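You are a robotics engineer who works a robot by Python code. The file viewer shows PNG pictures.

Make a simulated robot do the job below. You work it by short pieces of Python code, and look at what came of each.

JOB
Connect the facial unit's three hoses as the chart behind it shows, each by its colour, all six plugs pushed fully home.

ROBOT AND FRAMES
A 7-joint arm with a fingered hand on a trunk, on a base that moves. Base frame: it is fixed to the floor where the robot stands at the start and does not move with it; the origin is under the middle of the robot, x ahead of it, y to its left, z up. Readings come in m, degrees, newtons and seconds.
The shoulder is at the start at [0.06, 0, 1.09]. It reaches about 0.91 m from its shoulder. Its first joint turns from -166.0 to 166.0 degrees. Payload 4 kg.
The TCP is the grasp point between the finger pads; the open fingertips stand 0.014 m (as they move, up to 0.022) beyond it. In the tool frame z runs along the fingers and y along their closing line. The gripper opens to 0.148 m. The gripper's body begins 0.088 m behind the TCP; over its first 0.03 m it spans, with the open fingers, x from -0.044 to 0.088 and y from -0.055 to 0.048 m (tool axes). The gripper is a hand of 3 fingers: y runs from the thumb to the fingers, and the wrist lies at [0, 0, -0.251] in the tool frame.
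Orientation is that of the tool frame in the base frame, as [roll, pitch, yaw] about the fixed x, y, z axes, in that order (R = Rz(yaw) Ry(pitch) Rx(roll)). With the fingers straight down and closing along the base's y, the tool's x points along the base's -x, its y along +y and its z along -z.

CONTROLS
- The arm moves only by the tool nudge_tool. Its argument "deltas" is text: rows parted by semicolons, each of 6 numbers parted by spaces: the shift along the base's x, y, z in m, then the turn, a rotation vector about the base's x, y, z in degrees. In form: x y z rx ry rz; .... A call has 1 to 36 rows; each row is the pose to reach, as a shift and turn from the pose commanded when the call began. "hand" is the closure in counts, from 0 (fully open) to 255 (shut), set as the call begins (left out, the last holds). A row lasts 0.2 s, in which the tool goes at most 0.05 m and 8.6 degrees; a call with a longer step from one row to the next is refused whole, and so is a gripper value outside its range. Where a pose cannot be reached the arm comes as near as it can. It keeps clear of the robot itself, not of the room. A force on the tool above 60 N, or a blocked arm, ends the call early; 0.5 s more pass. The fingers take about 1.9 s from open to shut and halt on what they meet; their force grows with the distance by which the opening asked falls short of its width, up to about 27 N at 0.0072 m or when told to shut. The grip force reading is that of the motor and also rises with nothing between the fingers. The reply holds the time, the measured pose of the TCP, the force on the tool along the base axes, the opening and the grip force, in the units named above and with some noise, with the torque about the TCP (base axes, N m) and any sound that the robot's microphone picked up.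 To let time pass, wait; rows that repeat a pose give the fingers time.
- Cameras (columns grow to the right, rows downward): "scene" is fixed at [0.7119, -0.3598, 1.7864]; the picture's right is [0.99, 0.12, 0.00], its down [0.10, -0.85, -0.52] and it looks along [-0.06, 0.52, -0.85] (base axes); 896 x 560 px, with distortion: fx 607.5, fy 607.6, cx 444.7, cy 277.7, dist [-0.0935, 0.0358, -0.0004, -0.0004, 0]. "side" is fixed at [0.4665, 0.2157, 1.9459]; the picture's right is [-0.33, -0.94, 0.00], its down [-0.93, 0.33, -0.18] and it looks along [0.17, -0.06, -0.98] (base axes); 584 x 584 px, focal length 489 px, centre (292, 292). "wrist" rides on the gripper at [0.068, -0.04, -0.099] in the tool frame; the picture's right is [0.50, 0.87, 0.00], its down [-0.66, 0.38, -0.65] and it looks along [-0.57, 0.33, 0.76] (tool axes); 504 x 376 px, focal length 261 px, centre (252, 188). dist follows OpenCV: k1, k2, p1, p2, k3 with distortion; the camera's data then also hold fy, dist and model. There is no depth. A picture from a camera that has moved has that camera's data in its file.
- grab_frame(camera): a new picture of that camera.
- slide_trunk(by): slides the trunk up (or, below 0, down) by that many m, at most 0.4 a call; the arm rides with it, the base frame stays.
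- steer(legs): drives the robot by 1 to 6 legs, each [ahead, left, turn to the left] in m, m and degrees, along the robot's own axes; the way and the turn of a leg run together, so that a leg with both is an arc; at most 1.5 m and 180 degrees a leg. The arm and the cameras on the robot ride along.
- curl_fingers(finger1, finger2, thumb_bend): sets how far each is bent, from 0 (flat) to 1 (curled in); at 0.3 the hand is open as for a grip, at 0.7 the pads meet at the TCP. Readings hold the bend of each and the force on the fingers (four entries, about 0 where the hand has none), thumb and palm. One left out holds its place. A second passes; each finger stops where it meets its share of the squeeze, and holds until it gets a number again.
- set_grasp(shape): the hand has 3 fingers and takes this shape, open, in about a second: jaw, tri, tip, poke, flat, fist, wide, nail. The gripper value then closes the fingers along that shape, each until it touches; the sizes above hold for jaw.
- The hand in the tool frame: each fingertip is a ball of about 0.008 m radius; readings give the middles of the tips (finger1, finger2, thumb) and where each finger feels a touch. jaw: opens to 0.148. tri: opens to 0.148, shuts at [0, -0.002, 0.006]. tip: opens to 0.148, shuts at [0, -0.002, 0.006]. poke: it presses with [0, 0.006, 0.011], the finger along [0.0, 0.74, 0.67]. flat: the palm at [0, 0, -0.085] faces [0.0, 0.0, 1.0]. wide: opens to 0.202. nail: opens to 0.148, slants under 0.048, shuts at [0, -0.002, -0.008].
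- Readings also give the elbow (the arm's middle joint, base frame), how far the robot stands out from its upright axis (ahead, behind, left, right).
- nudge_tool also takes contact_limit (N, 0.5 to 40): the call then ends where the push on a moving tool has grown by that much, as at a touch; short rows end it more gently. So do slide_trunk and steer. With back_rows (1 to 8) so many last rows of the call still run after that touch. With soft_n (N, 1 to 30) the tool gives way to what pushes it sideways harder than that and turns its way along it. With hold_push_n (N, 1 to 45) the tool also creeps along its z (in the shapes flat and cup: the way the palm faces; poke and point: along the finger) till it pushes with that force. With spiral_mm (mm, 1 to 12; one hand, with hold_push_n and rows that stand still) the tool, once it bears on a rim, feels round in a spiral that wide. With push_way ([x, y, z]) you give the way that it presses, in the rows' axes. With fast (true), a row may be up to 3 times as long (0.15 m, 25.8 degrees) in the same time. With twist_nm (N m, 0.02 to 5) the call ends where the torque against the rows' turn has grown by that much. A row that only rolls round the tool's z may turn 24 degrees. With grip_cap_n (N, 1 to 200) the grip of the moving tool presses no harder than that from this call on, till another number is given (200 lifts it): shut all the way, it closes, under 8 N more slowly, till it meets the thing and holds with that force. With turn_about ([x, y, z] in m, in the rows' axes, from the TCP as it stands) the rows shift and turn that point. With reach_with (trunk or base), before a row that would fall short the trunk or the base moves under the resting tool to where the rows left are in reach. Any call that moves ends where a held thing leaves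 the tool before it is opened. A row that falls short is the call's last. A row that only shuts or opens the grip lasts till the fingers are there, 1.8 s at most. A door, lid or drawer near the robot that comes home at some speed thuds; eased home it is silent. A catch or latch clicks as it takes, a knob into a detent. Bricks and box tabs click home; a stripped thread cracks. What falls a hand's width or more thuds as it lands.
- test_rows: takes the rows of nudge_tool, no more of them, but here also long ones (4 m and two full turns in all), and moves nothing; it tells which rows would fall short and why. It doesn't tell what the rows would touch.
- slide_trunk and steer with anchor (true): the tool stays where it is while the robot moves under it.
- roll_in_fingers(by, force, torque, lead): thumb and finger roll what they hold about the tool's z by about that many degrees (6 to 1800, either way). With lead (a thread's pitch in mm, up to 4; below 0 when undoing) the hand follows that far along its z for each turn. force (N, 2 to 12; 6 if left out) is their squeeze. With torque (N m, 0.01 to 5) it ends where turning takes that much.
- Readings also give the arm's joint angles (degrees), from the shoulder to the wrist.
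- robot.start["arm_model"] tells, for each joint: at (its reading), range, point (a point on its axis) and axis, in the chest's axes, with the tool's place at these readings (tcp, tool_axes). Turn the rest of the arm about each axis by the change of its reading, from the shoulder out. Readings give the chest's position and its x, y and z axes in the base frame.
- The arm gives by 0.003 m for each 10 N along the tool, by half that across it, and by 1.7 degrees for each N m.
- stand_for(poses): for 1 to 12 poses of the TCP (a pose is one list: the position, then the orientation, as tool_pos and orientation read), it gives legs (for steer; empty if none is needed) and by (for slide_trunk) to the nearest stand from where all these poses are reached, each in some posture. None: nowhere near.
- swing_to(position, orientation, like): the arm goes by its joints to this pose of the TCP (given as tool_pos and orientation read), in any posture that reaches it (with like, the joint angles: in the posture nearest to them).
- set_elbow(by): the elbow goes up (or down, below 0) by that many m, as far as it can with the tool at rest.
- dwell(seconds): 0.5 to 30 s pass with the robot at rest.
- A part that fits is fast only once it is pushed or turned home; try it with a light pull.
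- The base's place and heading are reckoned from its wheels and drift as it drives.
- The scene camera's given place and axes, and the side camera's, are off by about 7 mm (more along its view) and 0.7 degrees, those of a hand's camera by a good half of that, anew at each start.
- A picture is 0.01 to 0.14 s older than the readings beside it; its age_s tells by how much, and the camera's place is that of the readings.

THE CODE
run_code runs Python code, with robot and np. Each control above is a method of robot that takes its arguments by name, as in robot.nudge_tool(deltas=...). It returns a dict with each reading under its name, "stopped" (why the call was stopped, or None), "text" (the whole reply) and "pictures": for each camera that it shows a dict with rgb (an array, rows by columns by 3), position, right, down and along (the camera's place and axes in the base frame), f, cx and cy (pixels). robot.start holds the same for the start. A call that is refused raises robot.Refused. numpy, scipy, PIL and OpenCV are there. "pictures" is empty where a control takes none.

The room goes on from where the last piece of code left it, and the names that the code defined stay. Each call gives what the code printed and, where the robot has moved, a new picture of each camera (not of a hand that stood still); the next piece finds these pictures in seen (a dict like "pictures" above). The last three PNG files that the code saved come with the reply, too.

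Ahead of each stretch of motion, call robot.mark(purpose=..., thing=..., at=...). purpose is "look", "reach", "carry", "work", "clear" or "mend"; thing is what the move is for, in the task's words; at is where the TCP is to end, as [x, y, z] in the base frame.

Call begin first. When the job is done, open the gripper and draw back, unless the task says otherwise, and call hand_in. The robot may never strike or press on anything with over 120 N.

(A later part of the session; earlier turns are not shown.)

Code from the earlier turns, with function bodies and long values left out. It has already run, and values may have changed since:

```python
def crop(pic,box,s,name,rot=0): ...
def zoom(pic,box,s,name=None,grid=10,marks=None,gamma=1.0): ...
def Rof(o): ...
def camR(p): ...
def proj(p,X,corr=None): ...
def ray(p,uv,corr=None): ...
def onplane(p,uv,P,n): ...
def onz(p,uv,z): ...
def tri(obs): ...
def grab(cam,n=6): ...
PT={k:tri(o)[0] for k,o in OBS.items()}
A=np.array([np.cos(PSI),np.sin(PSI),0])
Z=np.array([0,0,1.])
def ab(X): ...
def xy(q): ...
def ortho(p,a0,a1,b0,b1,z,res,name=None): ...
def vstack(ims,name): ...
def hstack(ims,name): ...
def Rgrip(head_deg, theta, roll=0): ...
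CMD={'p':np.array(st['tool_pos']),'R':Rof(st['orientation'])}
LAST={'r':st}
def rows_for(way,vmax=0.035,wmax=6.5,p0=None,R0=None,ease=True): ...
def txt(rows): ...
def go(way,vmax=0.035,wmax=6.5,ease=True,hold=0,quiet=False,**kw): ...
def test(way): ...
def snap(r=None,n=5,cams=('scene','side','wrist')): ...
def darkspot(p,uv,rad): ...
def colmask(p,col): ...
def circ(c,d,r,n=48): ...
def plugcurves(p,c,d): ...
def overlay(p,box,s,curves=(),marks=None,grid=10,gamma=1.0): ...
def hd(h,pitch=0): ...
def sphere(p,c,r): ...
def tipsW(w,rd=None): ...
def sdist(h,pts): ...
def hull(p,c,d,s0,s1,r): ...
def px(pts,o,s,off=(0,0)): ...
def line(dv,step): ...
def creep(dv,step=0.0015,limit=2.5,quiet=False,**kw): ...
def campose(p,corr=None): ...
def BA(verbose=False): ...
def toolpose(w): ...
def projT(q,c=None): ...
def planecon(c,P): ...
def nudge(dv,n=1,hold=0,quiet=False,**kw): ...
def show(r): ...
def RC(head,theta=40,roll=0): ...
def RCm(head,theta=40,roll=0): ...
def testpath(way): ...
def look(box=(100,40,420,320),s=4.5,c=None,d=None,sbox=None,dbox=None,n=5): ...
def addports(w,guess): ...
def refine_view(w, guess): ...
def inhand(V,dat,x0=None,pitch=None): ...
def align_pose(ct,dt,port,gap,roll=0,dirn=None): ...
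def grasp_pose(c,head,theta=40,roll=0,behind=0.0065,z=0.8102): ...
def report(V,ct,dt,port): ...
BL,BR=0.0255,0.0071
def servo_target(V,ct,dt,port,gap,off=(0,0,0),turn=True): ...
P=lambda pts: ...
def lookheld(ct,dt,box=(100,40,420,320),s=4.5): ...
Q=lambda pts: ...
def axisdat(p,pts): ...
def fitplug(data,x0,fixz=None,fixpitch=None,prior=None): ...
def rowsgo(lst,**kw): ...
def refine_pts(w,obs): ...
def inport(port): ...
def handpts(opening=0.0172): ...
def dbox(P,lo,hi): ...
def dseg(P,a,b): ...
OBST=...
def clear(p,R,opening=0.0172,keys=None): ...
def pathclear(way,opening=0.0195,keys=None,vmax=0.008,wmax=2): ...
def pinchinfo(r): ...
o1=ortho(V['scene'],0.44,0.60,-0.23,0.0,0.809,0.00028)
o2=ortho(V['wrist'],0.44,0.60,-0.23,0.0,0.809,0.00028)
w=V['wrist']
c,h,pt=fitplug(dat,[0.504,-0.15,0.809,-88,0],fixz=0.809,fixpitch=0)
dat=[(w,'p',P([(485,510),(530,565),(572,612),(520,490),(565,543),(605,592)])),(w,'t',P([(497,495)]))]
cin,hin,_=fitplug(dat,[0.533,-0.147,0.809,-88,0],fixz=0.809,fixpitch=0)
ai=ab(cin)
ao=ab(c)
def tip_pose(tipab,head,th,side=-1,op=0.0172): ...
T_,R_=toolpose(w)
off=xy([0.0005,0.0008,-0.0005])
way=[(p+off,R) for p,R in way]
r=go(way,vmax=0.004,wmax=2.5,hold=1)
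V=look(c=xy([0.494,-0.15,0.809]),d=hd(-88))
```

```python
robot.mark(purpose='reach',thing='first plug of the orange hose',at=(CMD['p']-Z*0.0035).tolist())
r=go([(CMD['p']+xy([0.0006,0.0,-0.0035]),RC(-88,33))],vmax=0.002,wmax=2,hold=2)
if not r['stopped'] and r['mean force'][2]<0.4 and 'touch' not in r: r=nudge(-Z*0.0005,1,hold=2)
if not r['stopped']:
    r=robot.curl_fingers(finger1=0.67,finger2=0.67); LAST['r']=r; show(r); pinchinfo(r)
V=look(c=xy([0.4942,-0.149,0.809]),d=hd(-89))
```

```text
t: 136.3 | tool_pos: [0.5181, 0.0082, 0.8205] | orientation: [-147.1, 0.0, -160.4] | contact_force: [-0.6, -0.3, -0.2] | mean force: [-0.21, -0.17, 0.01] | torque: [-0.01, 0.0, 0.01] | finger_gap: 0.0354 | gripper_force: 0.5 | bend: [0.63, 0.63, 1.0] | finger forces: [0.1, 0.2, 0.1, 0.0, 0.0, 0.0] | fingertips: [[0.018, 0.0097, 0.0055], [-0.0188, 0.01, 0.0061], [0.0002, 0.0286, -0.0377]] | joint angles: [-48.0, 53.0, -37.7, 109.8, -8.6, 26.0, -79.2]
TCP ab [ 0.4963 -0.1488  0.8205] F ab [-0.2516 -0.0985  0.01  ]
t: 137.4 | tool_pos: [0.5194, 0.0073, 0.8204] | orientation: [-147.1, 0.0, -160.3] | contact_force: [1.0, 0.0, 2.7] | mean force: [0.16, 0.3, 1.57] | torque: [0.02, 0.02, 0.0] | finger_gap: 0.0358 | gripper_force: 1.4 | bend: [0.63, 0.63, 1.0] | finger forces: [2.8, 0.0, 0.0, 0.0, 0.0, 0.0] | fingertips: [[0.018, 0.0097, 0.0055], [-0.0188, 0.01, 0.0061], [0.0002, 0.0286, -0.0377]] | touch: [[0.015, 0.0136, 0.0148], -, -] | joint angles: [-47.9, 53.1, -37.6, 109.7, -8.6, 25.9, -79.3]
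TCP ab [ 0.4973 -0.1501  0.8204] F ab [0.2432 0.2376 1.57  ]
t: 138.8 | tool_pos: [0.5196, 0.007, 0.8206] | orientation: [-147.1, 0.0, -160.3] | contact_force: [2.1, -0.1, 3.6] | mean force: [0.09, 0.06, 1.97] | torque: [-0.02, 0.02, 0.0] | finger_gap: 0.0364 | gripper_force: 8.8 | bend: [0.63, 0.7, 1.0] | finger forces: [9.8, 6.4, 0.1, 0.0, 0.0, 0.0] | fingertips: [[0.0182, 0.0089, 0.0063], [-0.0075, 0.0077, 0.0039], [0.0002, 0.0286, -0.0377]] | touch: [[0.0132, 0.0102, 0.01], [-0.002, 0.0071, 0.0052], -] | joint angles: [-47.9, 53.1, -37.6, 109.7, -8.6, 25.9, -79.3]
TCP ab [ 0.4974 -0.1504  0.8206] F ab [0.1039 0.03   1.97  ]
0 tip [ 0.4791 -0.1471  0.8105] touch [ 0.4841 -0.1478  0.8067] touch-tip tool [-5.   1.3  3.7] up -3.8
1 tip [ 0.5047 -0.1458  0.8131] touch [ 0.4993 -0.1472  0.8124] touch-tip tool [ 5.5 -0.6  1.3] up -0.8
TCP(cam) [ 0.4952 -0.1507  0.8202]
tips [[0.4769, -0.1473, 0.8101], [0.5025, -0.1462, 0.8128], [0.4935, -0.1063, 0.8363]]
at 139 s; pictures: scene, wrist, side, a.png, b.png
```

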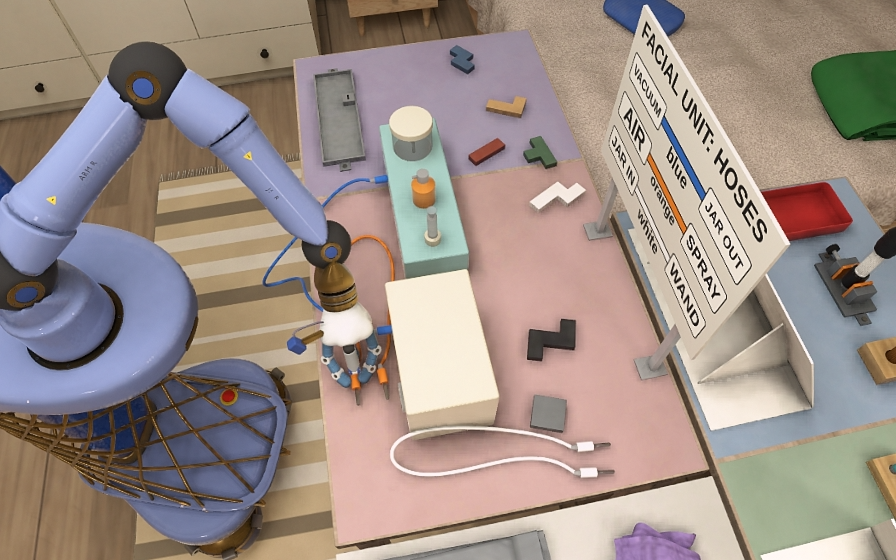

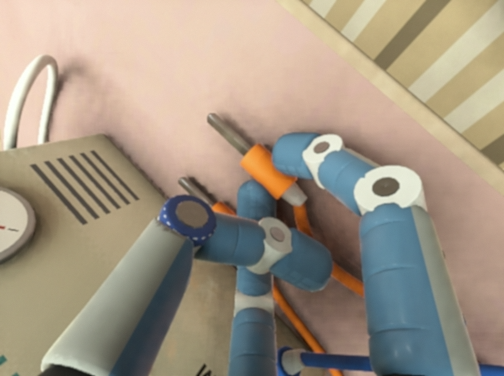

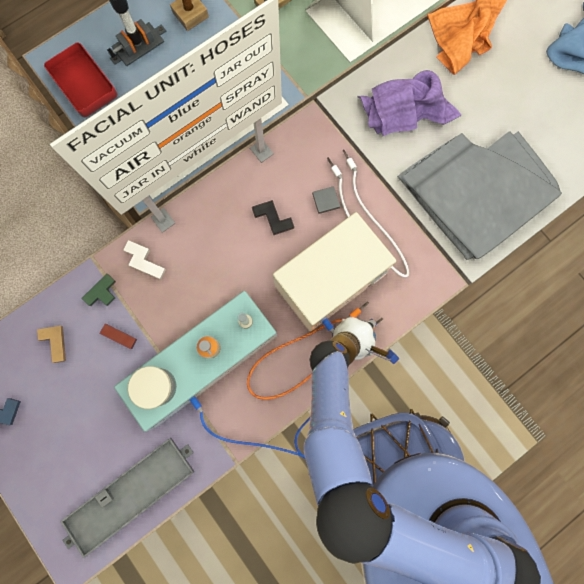

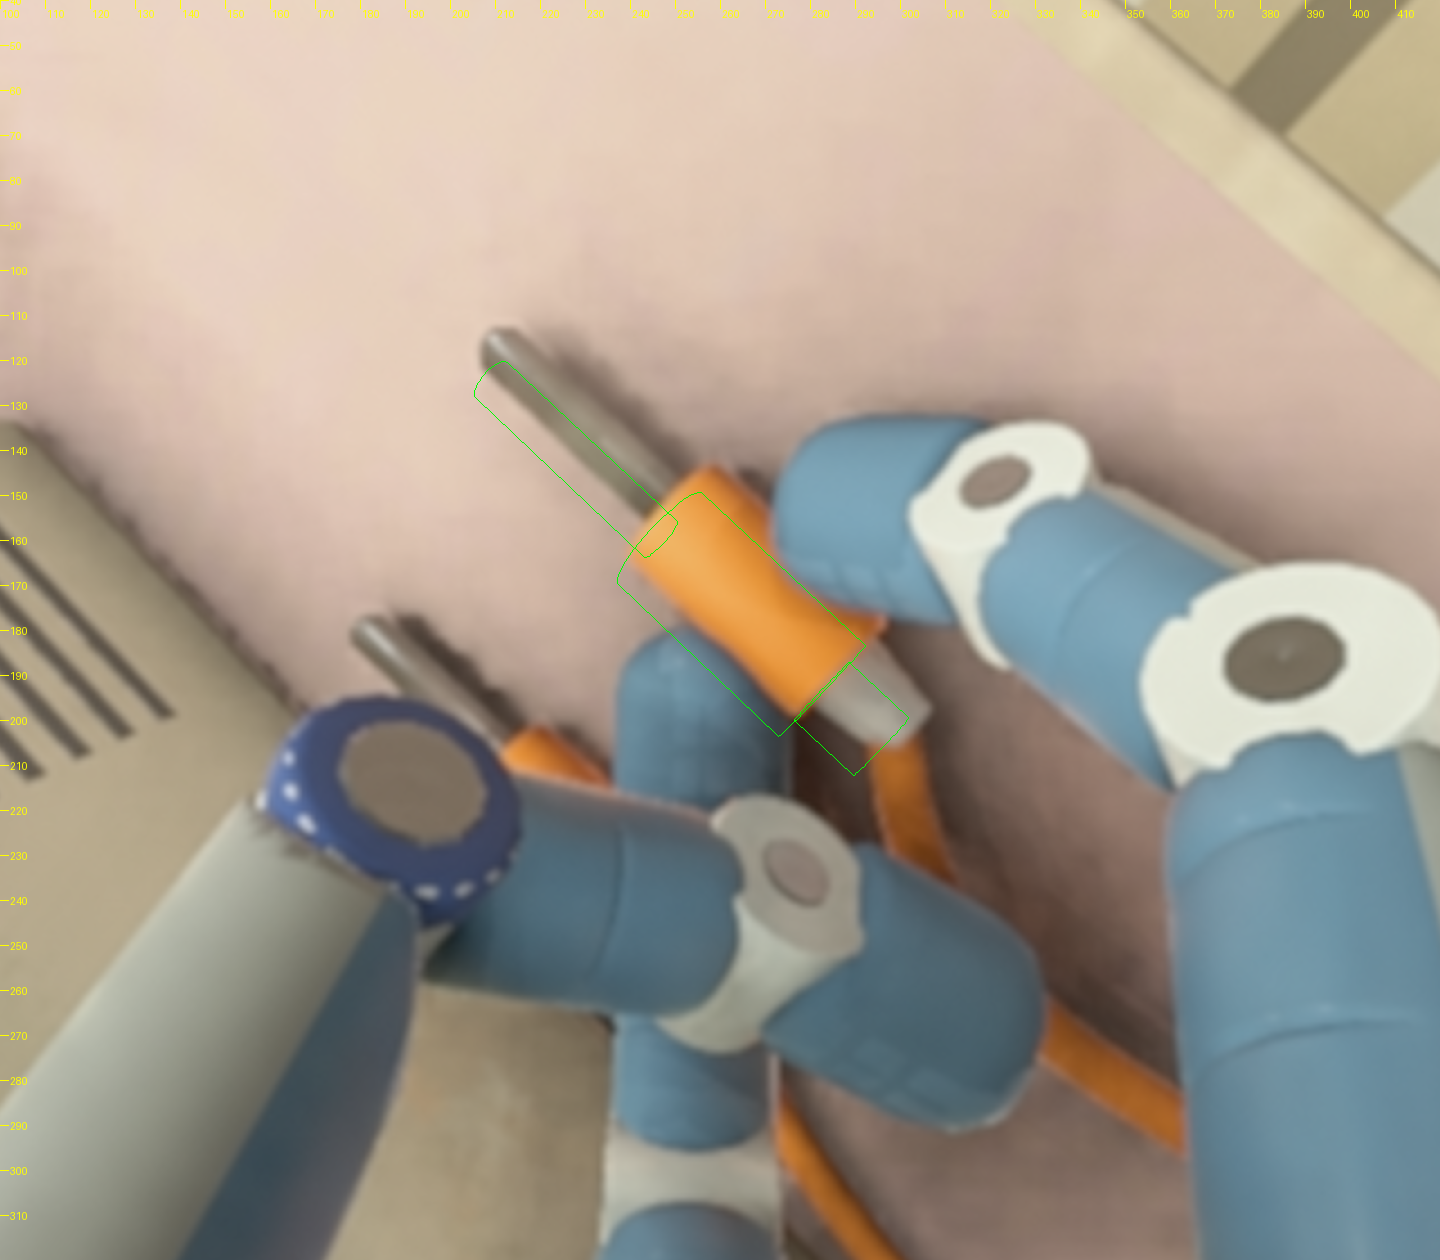

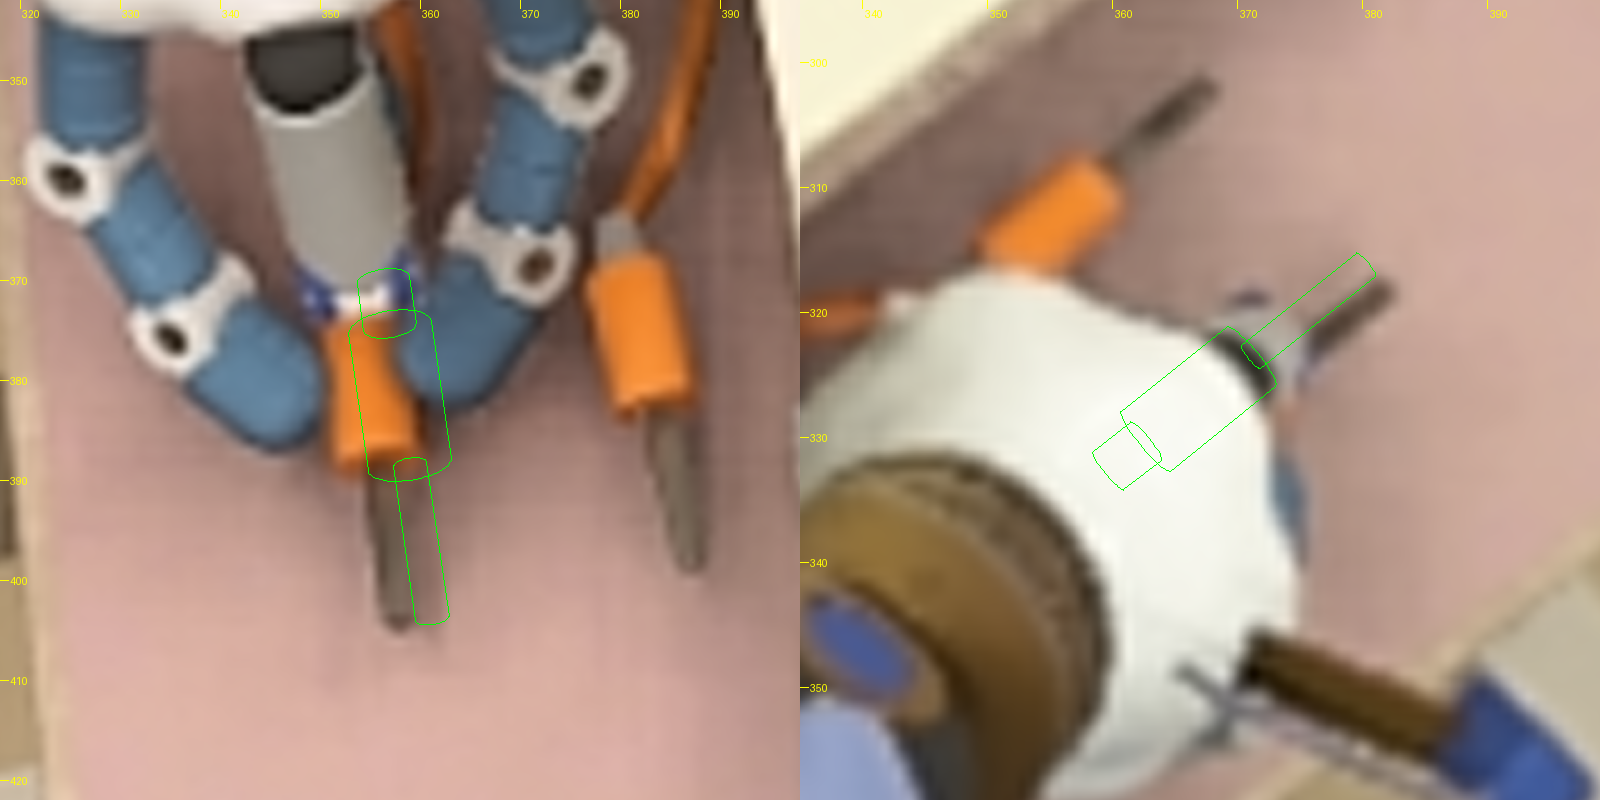

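```python
robot.mark(purpose='carry',thing='first plug of the orange hose',at=(PT['SPRAY']-A*0.058+Z*0.01).tolist())
r=go([(CMD['p']+Z*0.011,CMD['R'])],vmax=0.003,hold=1); pinchinfo(r)
V=look(c=xy([0.4905,-0.149,0.82]),d=hd(-89))
```

```text
t: 139.9 | tool_pos: [0.5188, 0.0067, 0.8249] | orientation: [-147.1, 0.0, -160.3] | contact_force: [-0.1, 0.0, -0.3] | torque: [0.0, 0.01, 0.01] | finger_gap: 0.037 | gripper_force: 3.4 | bend: [0.67, 0.66, 1.0] | finger forces: [2.7, 3.0, 0.0, 0.1, 0.0, 0.0] | fingertips: [[0.0108, 0.0062, 0.0065], [-0.0141, 0.0076, 0.0063], [0.0002, 0.0286, -0.0377]] | touch: [[0.0066, 0.008, 0.0091], [-0.0081, 0.0086, 0.009], -] | joint angles: [-48.2, 52.3, -37.9, 110.1, -8.8, 26.2, -79.4] | stopped in row 3: the held thing left the tool; the commanded pose is now the measured one
TCP ab [ 0.4965 -0.1505  0.8249] F ab [-0.0953  0.0302 -0.3   ]
0 tip [ 0.4857 -0.1492  0.8161] touch [ 0.4899 -0.149   0.8129] touch-tip tool [-4.2  1.8  2.6] up -3.2
1 tip [ 0.5105 -0.147   0.8155] touch [ 0.5046 -0.1479  0.8127] touch-tip tool [6.  1.  2.7] up -2.8
TCP(cam) [ 0.4943 -0.1503  0.8252]
tips [[0.4834, -0.149, 0.8164], [0.5083, -0.1468, 0.8158], [0.4925, -0.1057, 0.8412]]
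at 140 s; pictures: scene, wrist, side, a.png, b.png
```

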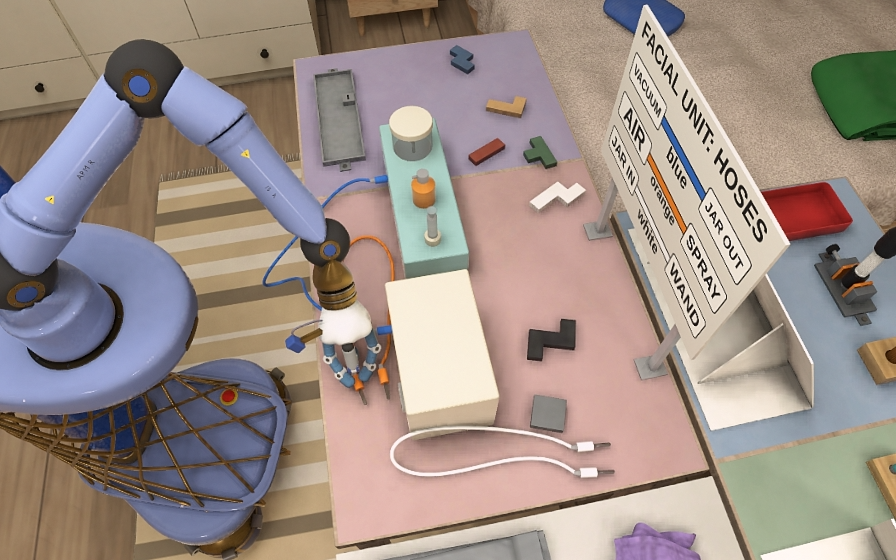

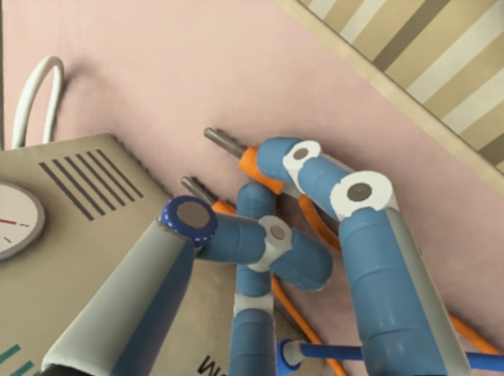

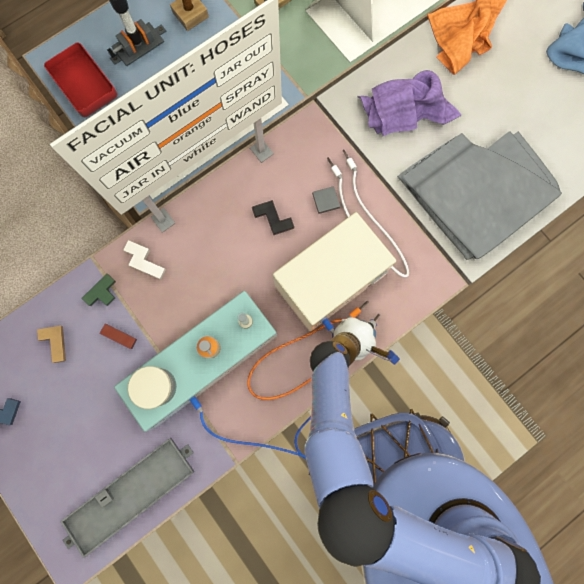

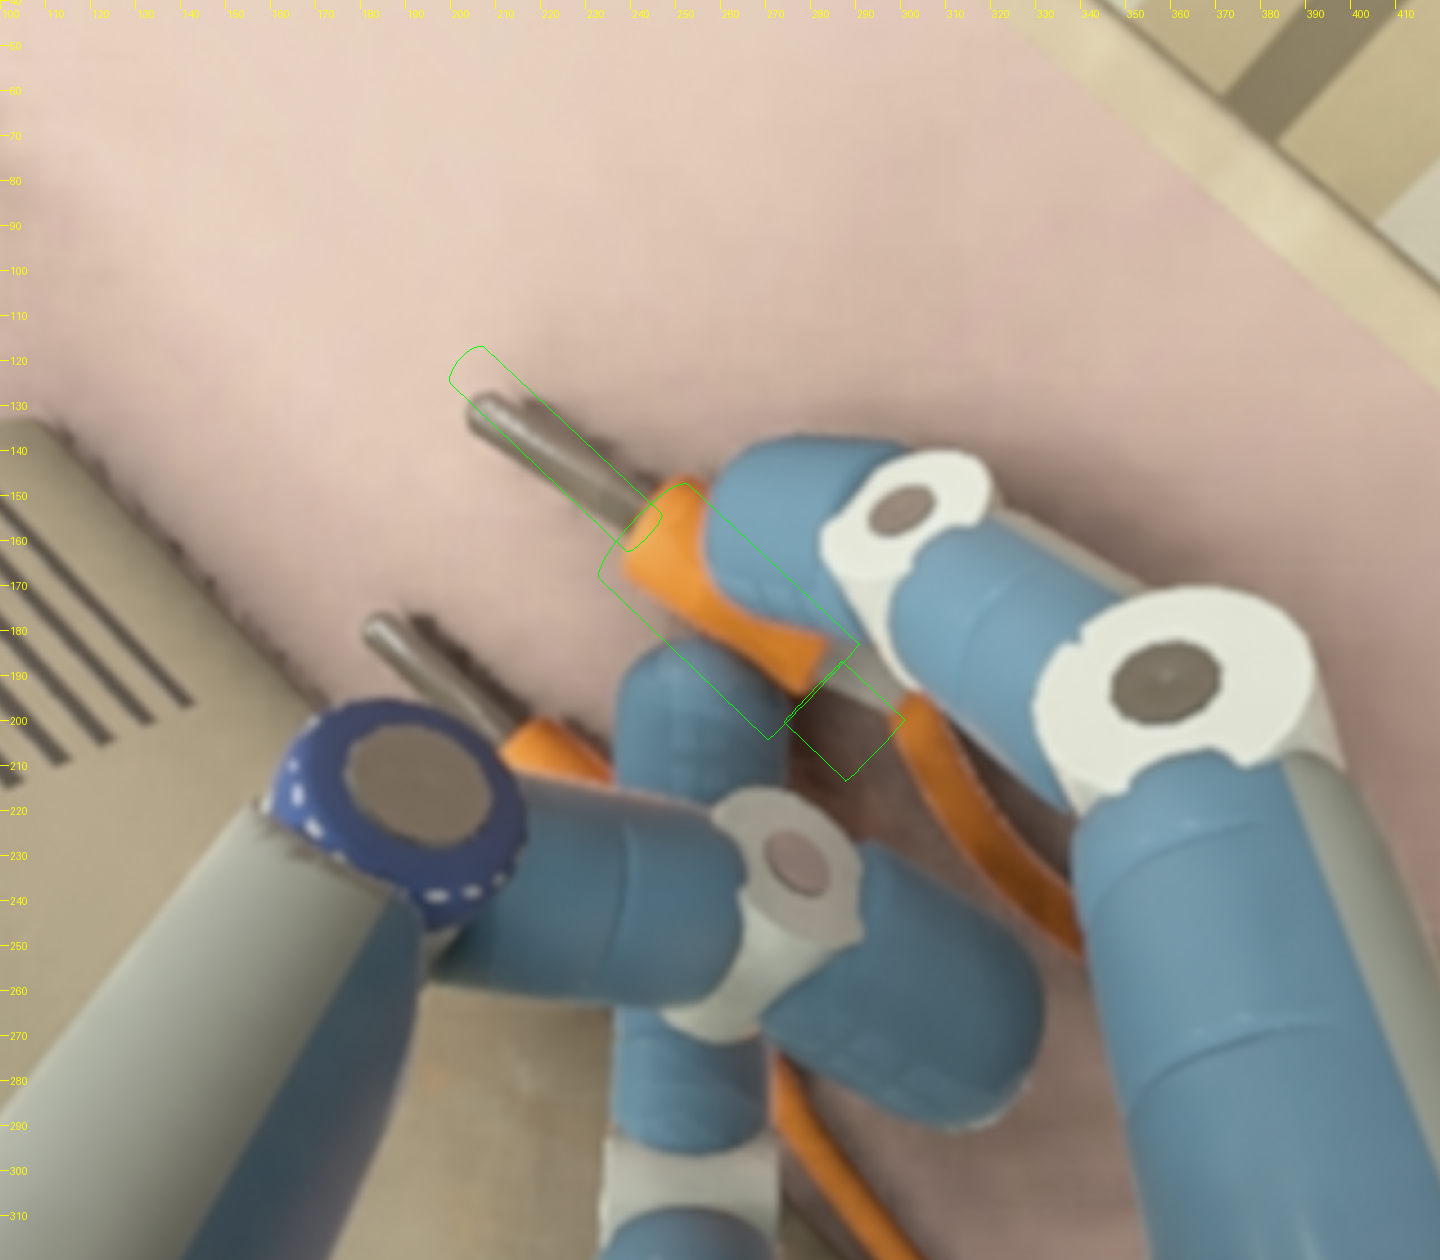

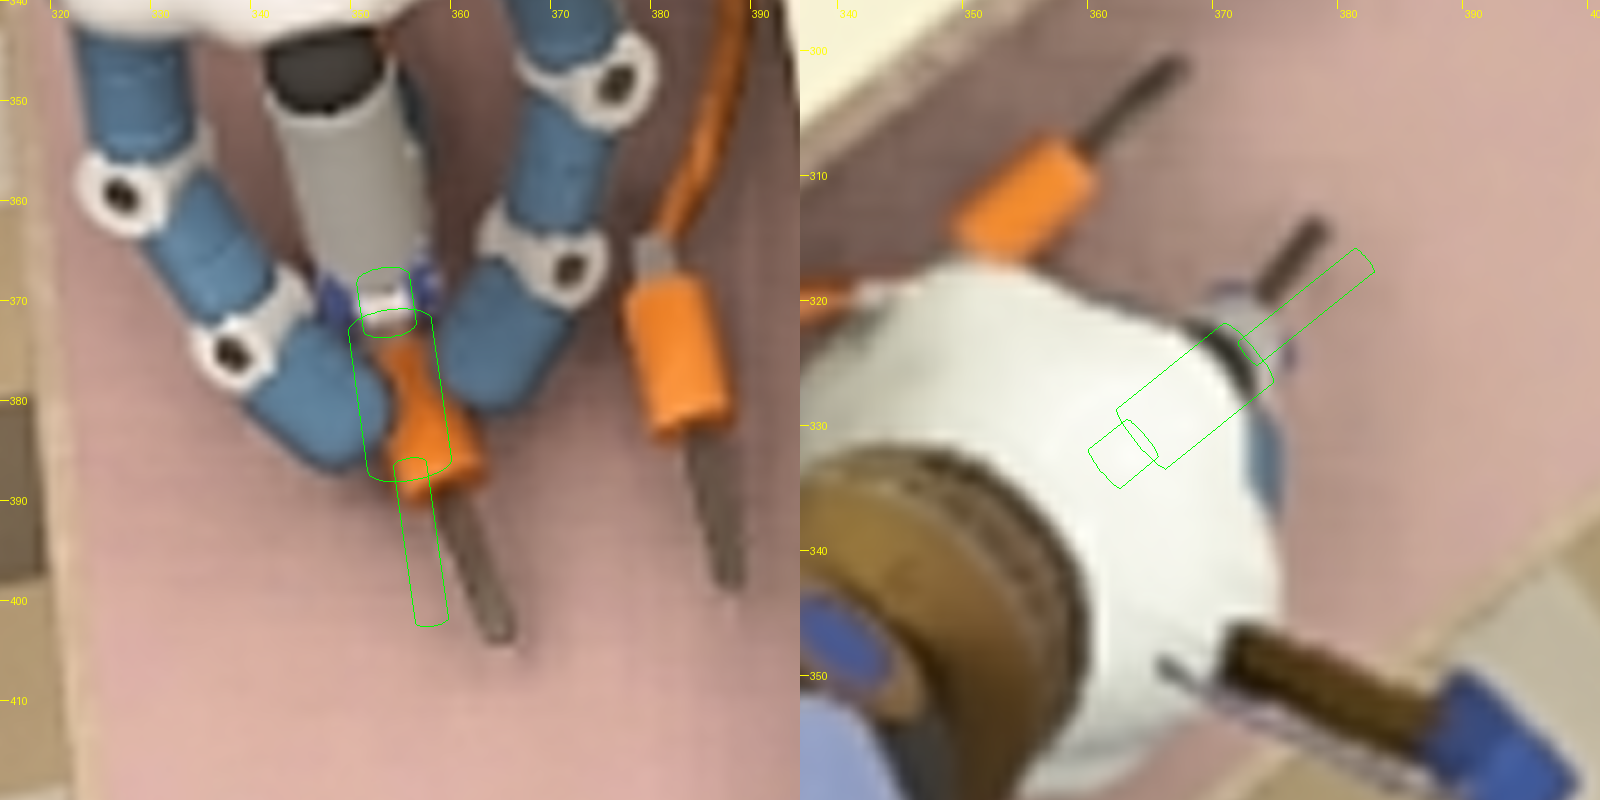

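```python
robot.mark(purpose='mend',thing='first plug of the orange hose',at=(CMD['p']-Z*0.005).tolist())
r=robot.curl_fingers(finger1=0.642,finger2=0.642); LAST['r']=r; show(r)
V=look(c=xy([0.4955,-0.149,0.809]),d=hd(-78))
```

```text
t: 141.5 | tool_pos: [0.5188, 0.0067, 0.825] | orientation: [-147.1, 0.0, -160.3] | contact_force: [0.2, 0.5, 0.3] | mean force: [0.15, -0.13, 0.35] | torque: [0.03, -0.02, -0.04] | finger_gap: 0.0361 | gripper_force: 0.1 | bend: [0.64, 0.64, 1.0] | finger forces: [0.1, 0.0, 0.0, 0.0, 0.0, 0.0] | fingertips: [[0.0168, 0.0088, 0.0055], [-0.0174, 0.01, 0.0059], [0.0002, 0.0286, -0.0377]] | joint angles: [-48.2, 52.4, -37.9, 110.1, -8.8, 26.2, -79.3]
TCP ab [ 0.4965 -0.1505  0.825 ] F ab [ 0.1037 -0.1693  0.35  ]
TCP(cam) [ 0.4941 -0.1503  0.825 ]
tips [[0.4772, -0.1466, 0.8156], [0.5113, -0.1446, 0.8146], [0.4923, -0.1058, 0.841]]
at 142 s; pictures: scene, wrist, side, a.png, b.png
```

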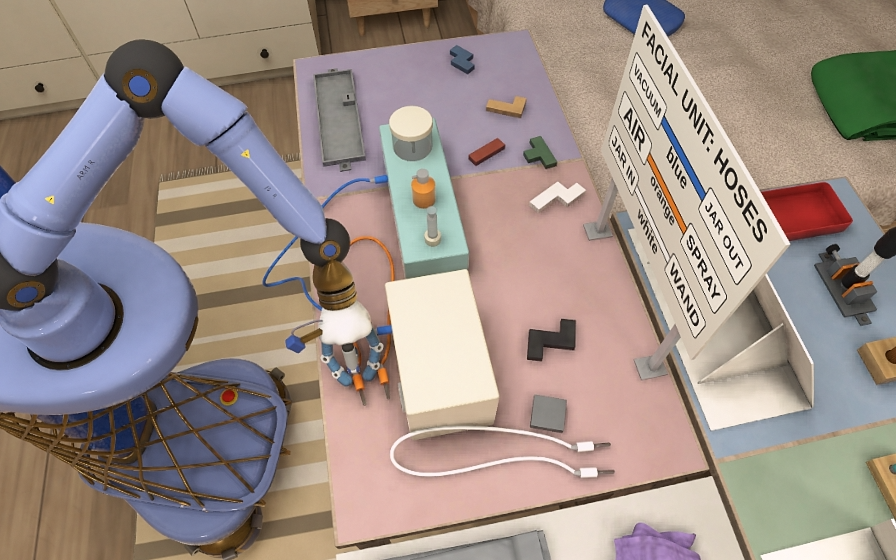

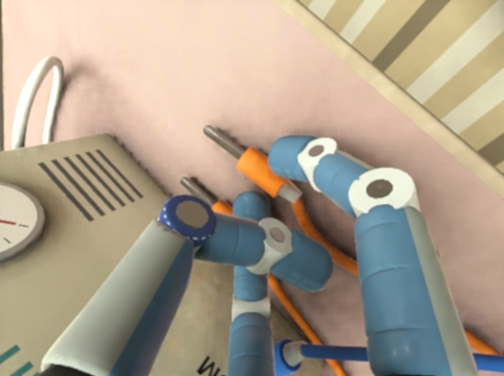

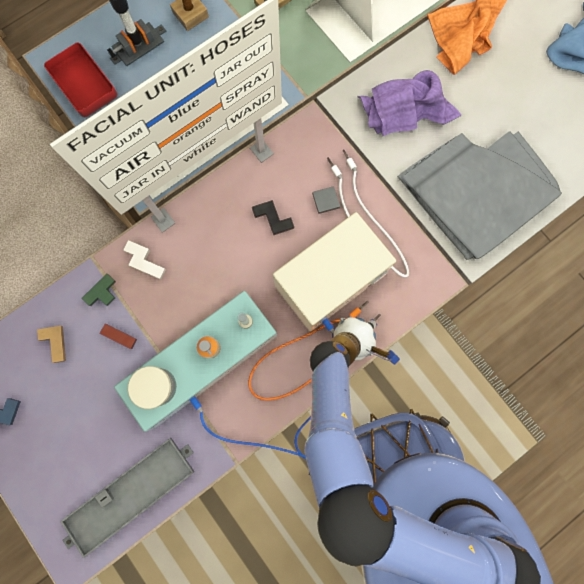

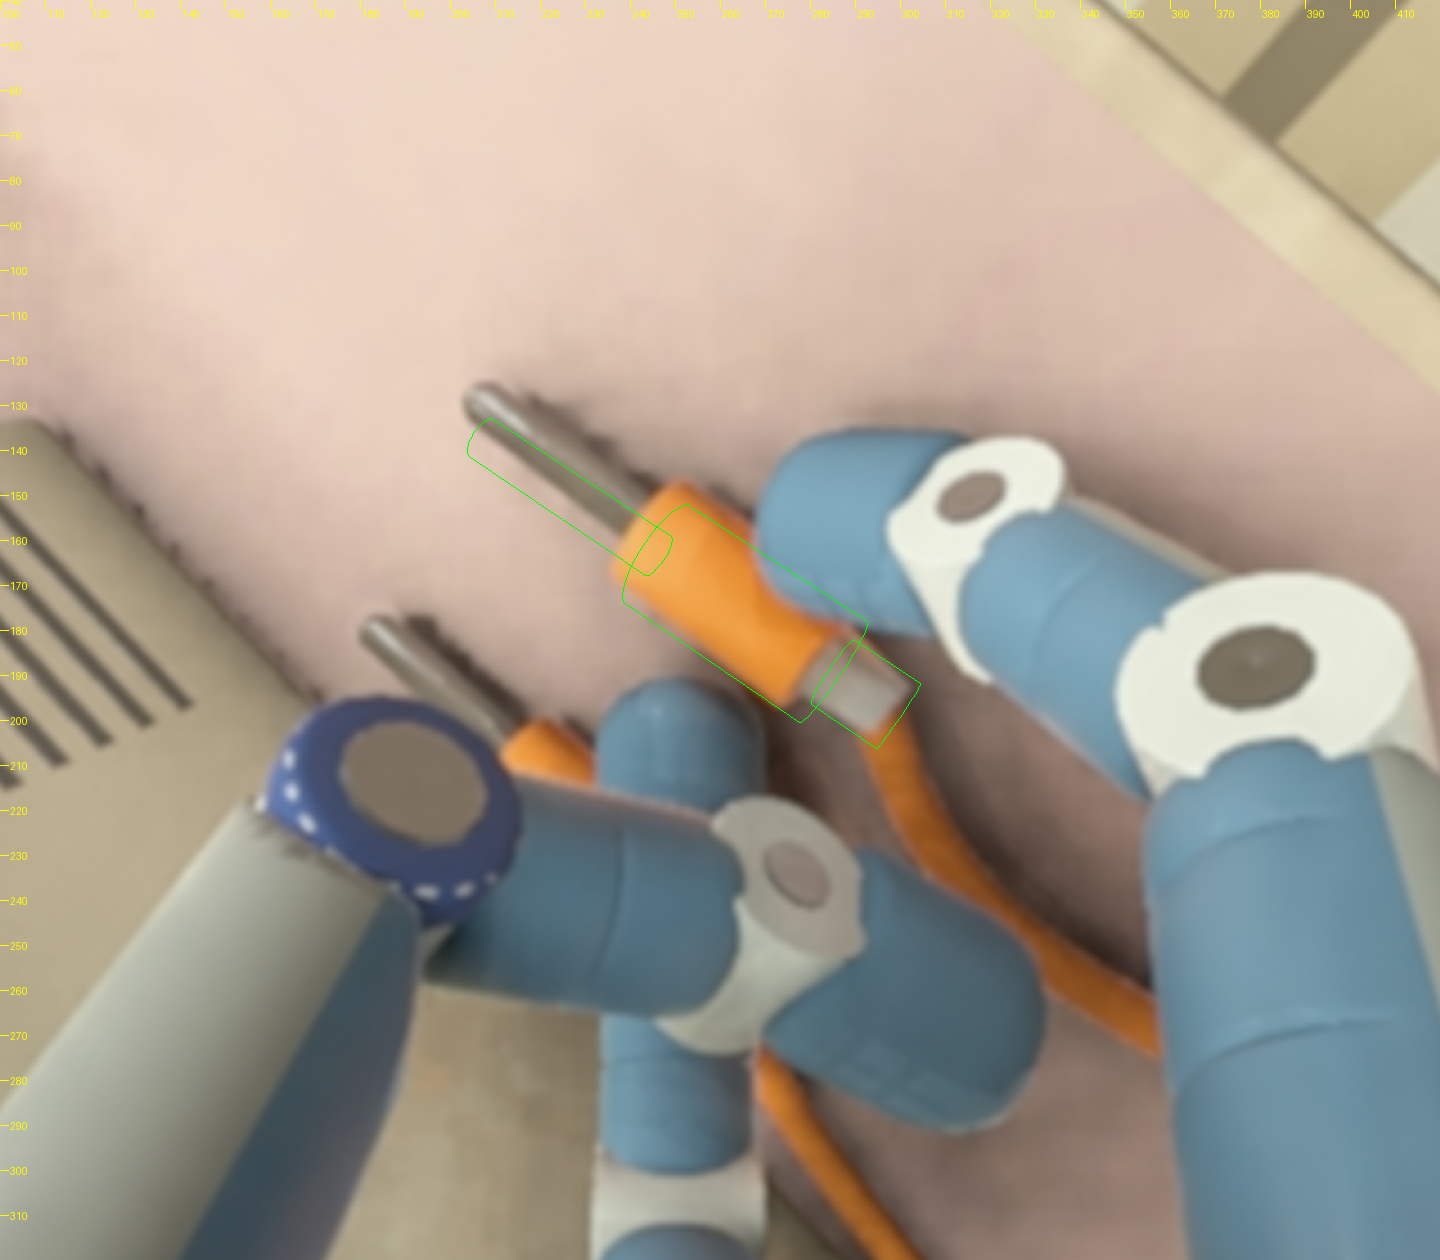

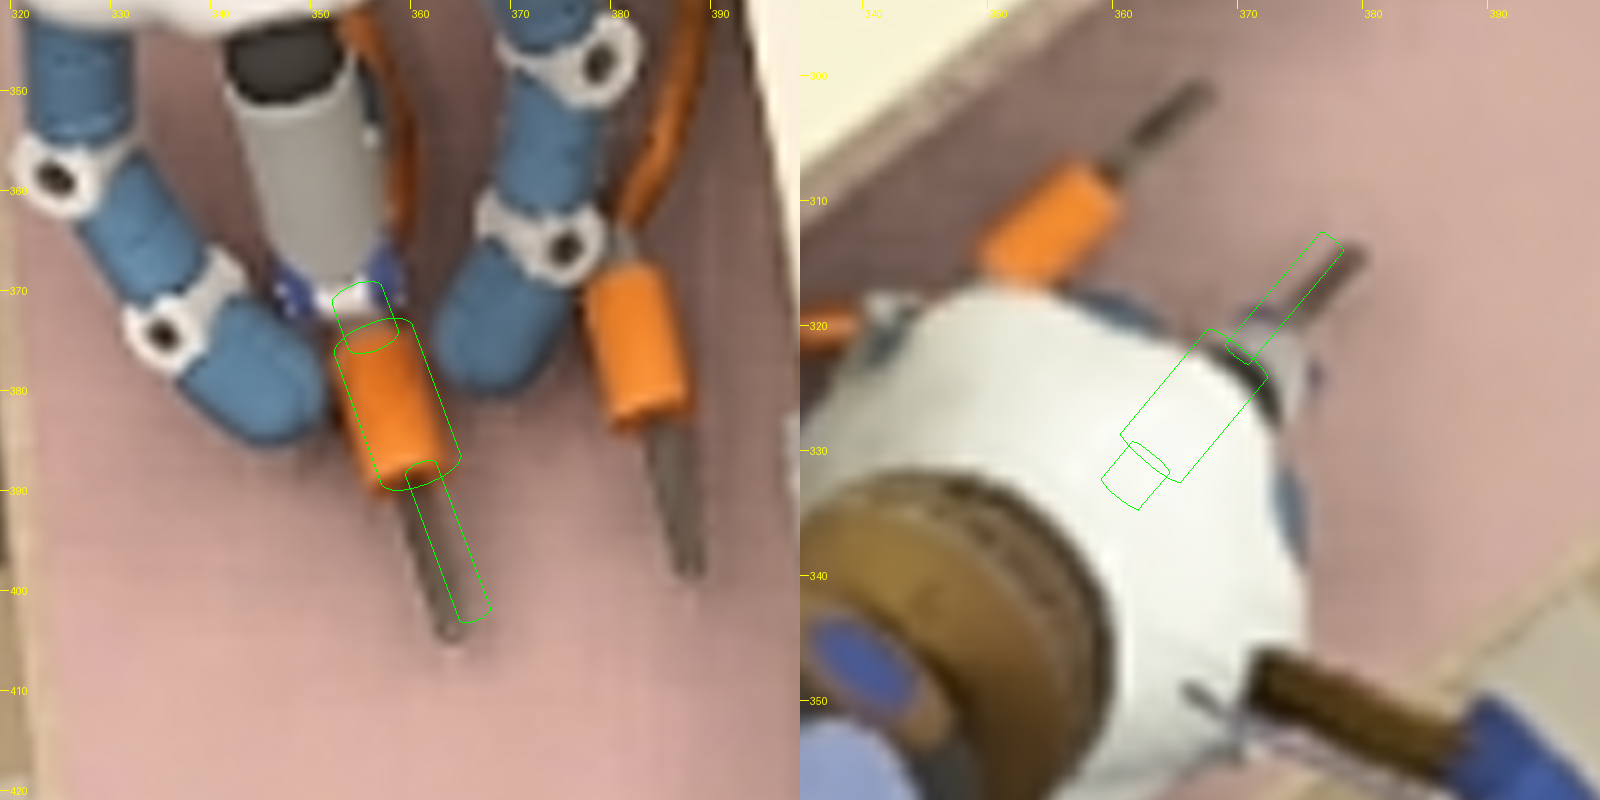

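```python
w=V['wrist']
dat=[(w,'b',P([(615,575),(695,640),(778,700),(635,522),(678,483),(735,520),(845,625)])),(w,'p',P([(475,420),(550,477),(618,530),(505,390),(575,445),(643,500)])),(w,'t',P([(480,398)])),(w,'e',P([(893,712)]))]
c,h,pt=fitplug(dat,[0.495,-0.15,0.809,-81,0],fixz=0.809,fixpitch=0)
def both(r): return 'touch' in r and all(not (t is None or isinstance(t,str)) for t in r['touch'][:2]) and min(r['finger forces'][:2])>0.45
def settle_pinch(c,h,th,w,behind=0.004,zc=0.8197,via=None,curl=0.672):
    T_,R_=toolpose(w); gp,gR=grasp_pose(c,h,th,behind=behind); gp[2]=zc
    tgt=CMD['p']+gp-T_; print('move',ab(gp-T_)*1000)
    way=([] if via is None else [(tgt+Z*via,gR)])+[(tgt+Z*0.002,gR),(tgt,gR)]
    r=go(way,vmax=0.003,wmax=3,hold=2)
    for i in range(4):
        if r['stopped'] or both(r) or r['mean force'][2]>3.5: break
        r=nudge(-Z*0.0006,1,hold=2)
    if r['stopped'] or not both(r): print('NOT pinched'); return r
    r=robot.curl_fingers(finger1=curl,finger2=curl); LAST['r']=r; show(r); pinchinfo(r); return r
robot.mark(purpose='mend',thing='first plug of the orange hose',at=grasp_pose(c,h,34,behind=0.004)[0].tolist())
r=settle_pinch(c,h,34,w,behind=0.0042)
V=look(c=c,d=hd(h))
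```

```text
plug [  0.4942  -0.1512   0.8093 -82.4331   0.2941] sd [0.0002 0.0001 0.0003 0.3467 0.4282] res [ 0.1  0.3 -0.5  0.6  0.1 -0.4 -1.5 -0.6 -0.7 -0.5 -0.1 -0.5 -1.1  0.1  0.2 -1.9 -1.1  0.4  0.3]
move [-0.1925  1.1639 -5.2991]
t: 143.4 | tool_pos: [0.5177, 0.0079, 0.8194] | orientation: [-146.0, 0.0, -155.1] | contact_force: [0.7, -1.2, 1.4] | mean force: [0.03, -0.19, 2.02] | torque: [-0.02, 0.01, -0.02] | finger_gap: 0.0355 | gripper_force: 1.3 | bend: [0.64, 0.64, 1.0] | finger forces: [1.5, 0.9, 0.1, 0.0, 0.1, 0.0] | fingertips: [[0.0163, 0.0104, 0.0064], [-0.0161, 0.0097, 0.0065], [0.0002, 0.0286, -0.0377]] | touch: [[0.0126, 0.0123, 0.0146], [-0.0129, 0.0131, 0.0147], -] | joint angles: [-49.9, 52.9, -38.7, 112.8, -11.4, 21.2, -80.1]
TCP ab [ 0.4959 -0.149   0.8194] F ab [-0.0289 -0.1902  2.02  ]
t: 144.7 | tool_pos: [0.5179, 0.0064, 0.8215] | orientation: [-145.8, 0.1, -155.2] | contact_force: [0.6, -2.0, 5.6] | mean force: [0.16, -0.42, 2.56] | torque: [-0.01, 0.0, -0.02] | finger_gap: 0.0338 | gripper_force: 6.6 | bend: [0.65, 0.65, 1.0] | finger forces: [6.3, 6.8, 0.0, 0.0, 0.0, 0.0] | fingertips: [[0.013, 0.0118, 0.0063], [-0.0132, 0.012, 0.0055], [0.0002, 0.0286, -0.0377]] | touch: [[0.0084, 0.0132, 0.009], [-0.008, 0.0123, 0.0104], -] | joint angles: [-49.9, 52.8, -38.8, 112.8, -11.4, 21.2, -80.1]
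TCP ab [ 0.4956 -0.1505  0.8215] F ab [ 0.0255 -0.4487  2.56  ]
0 tip [ 0.4819 -0.146   0.8096] touch [ 0.4866 -0.1457  0.8066] touch-tip tool [-4.6  1.4  2.7] up -3.0
1 tip [ 0.5079 -0.1421  0.8102] touch [ 0.503  -0.1452  0.806 ] touch-tip tool [5.2 0.3 4.9] up -4.2
TCP(cam) [ 0.4942 -0.1506  0.821 ]
tips [[0.4805, -0.1461, 0.8091], [0.5064, -0.1421, 0.8097], [0.4883, -0.1062, 0.8362]]
at 145 s; pictures: scene, wrist, side, a.png, b.png
```

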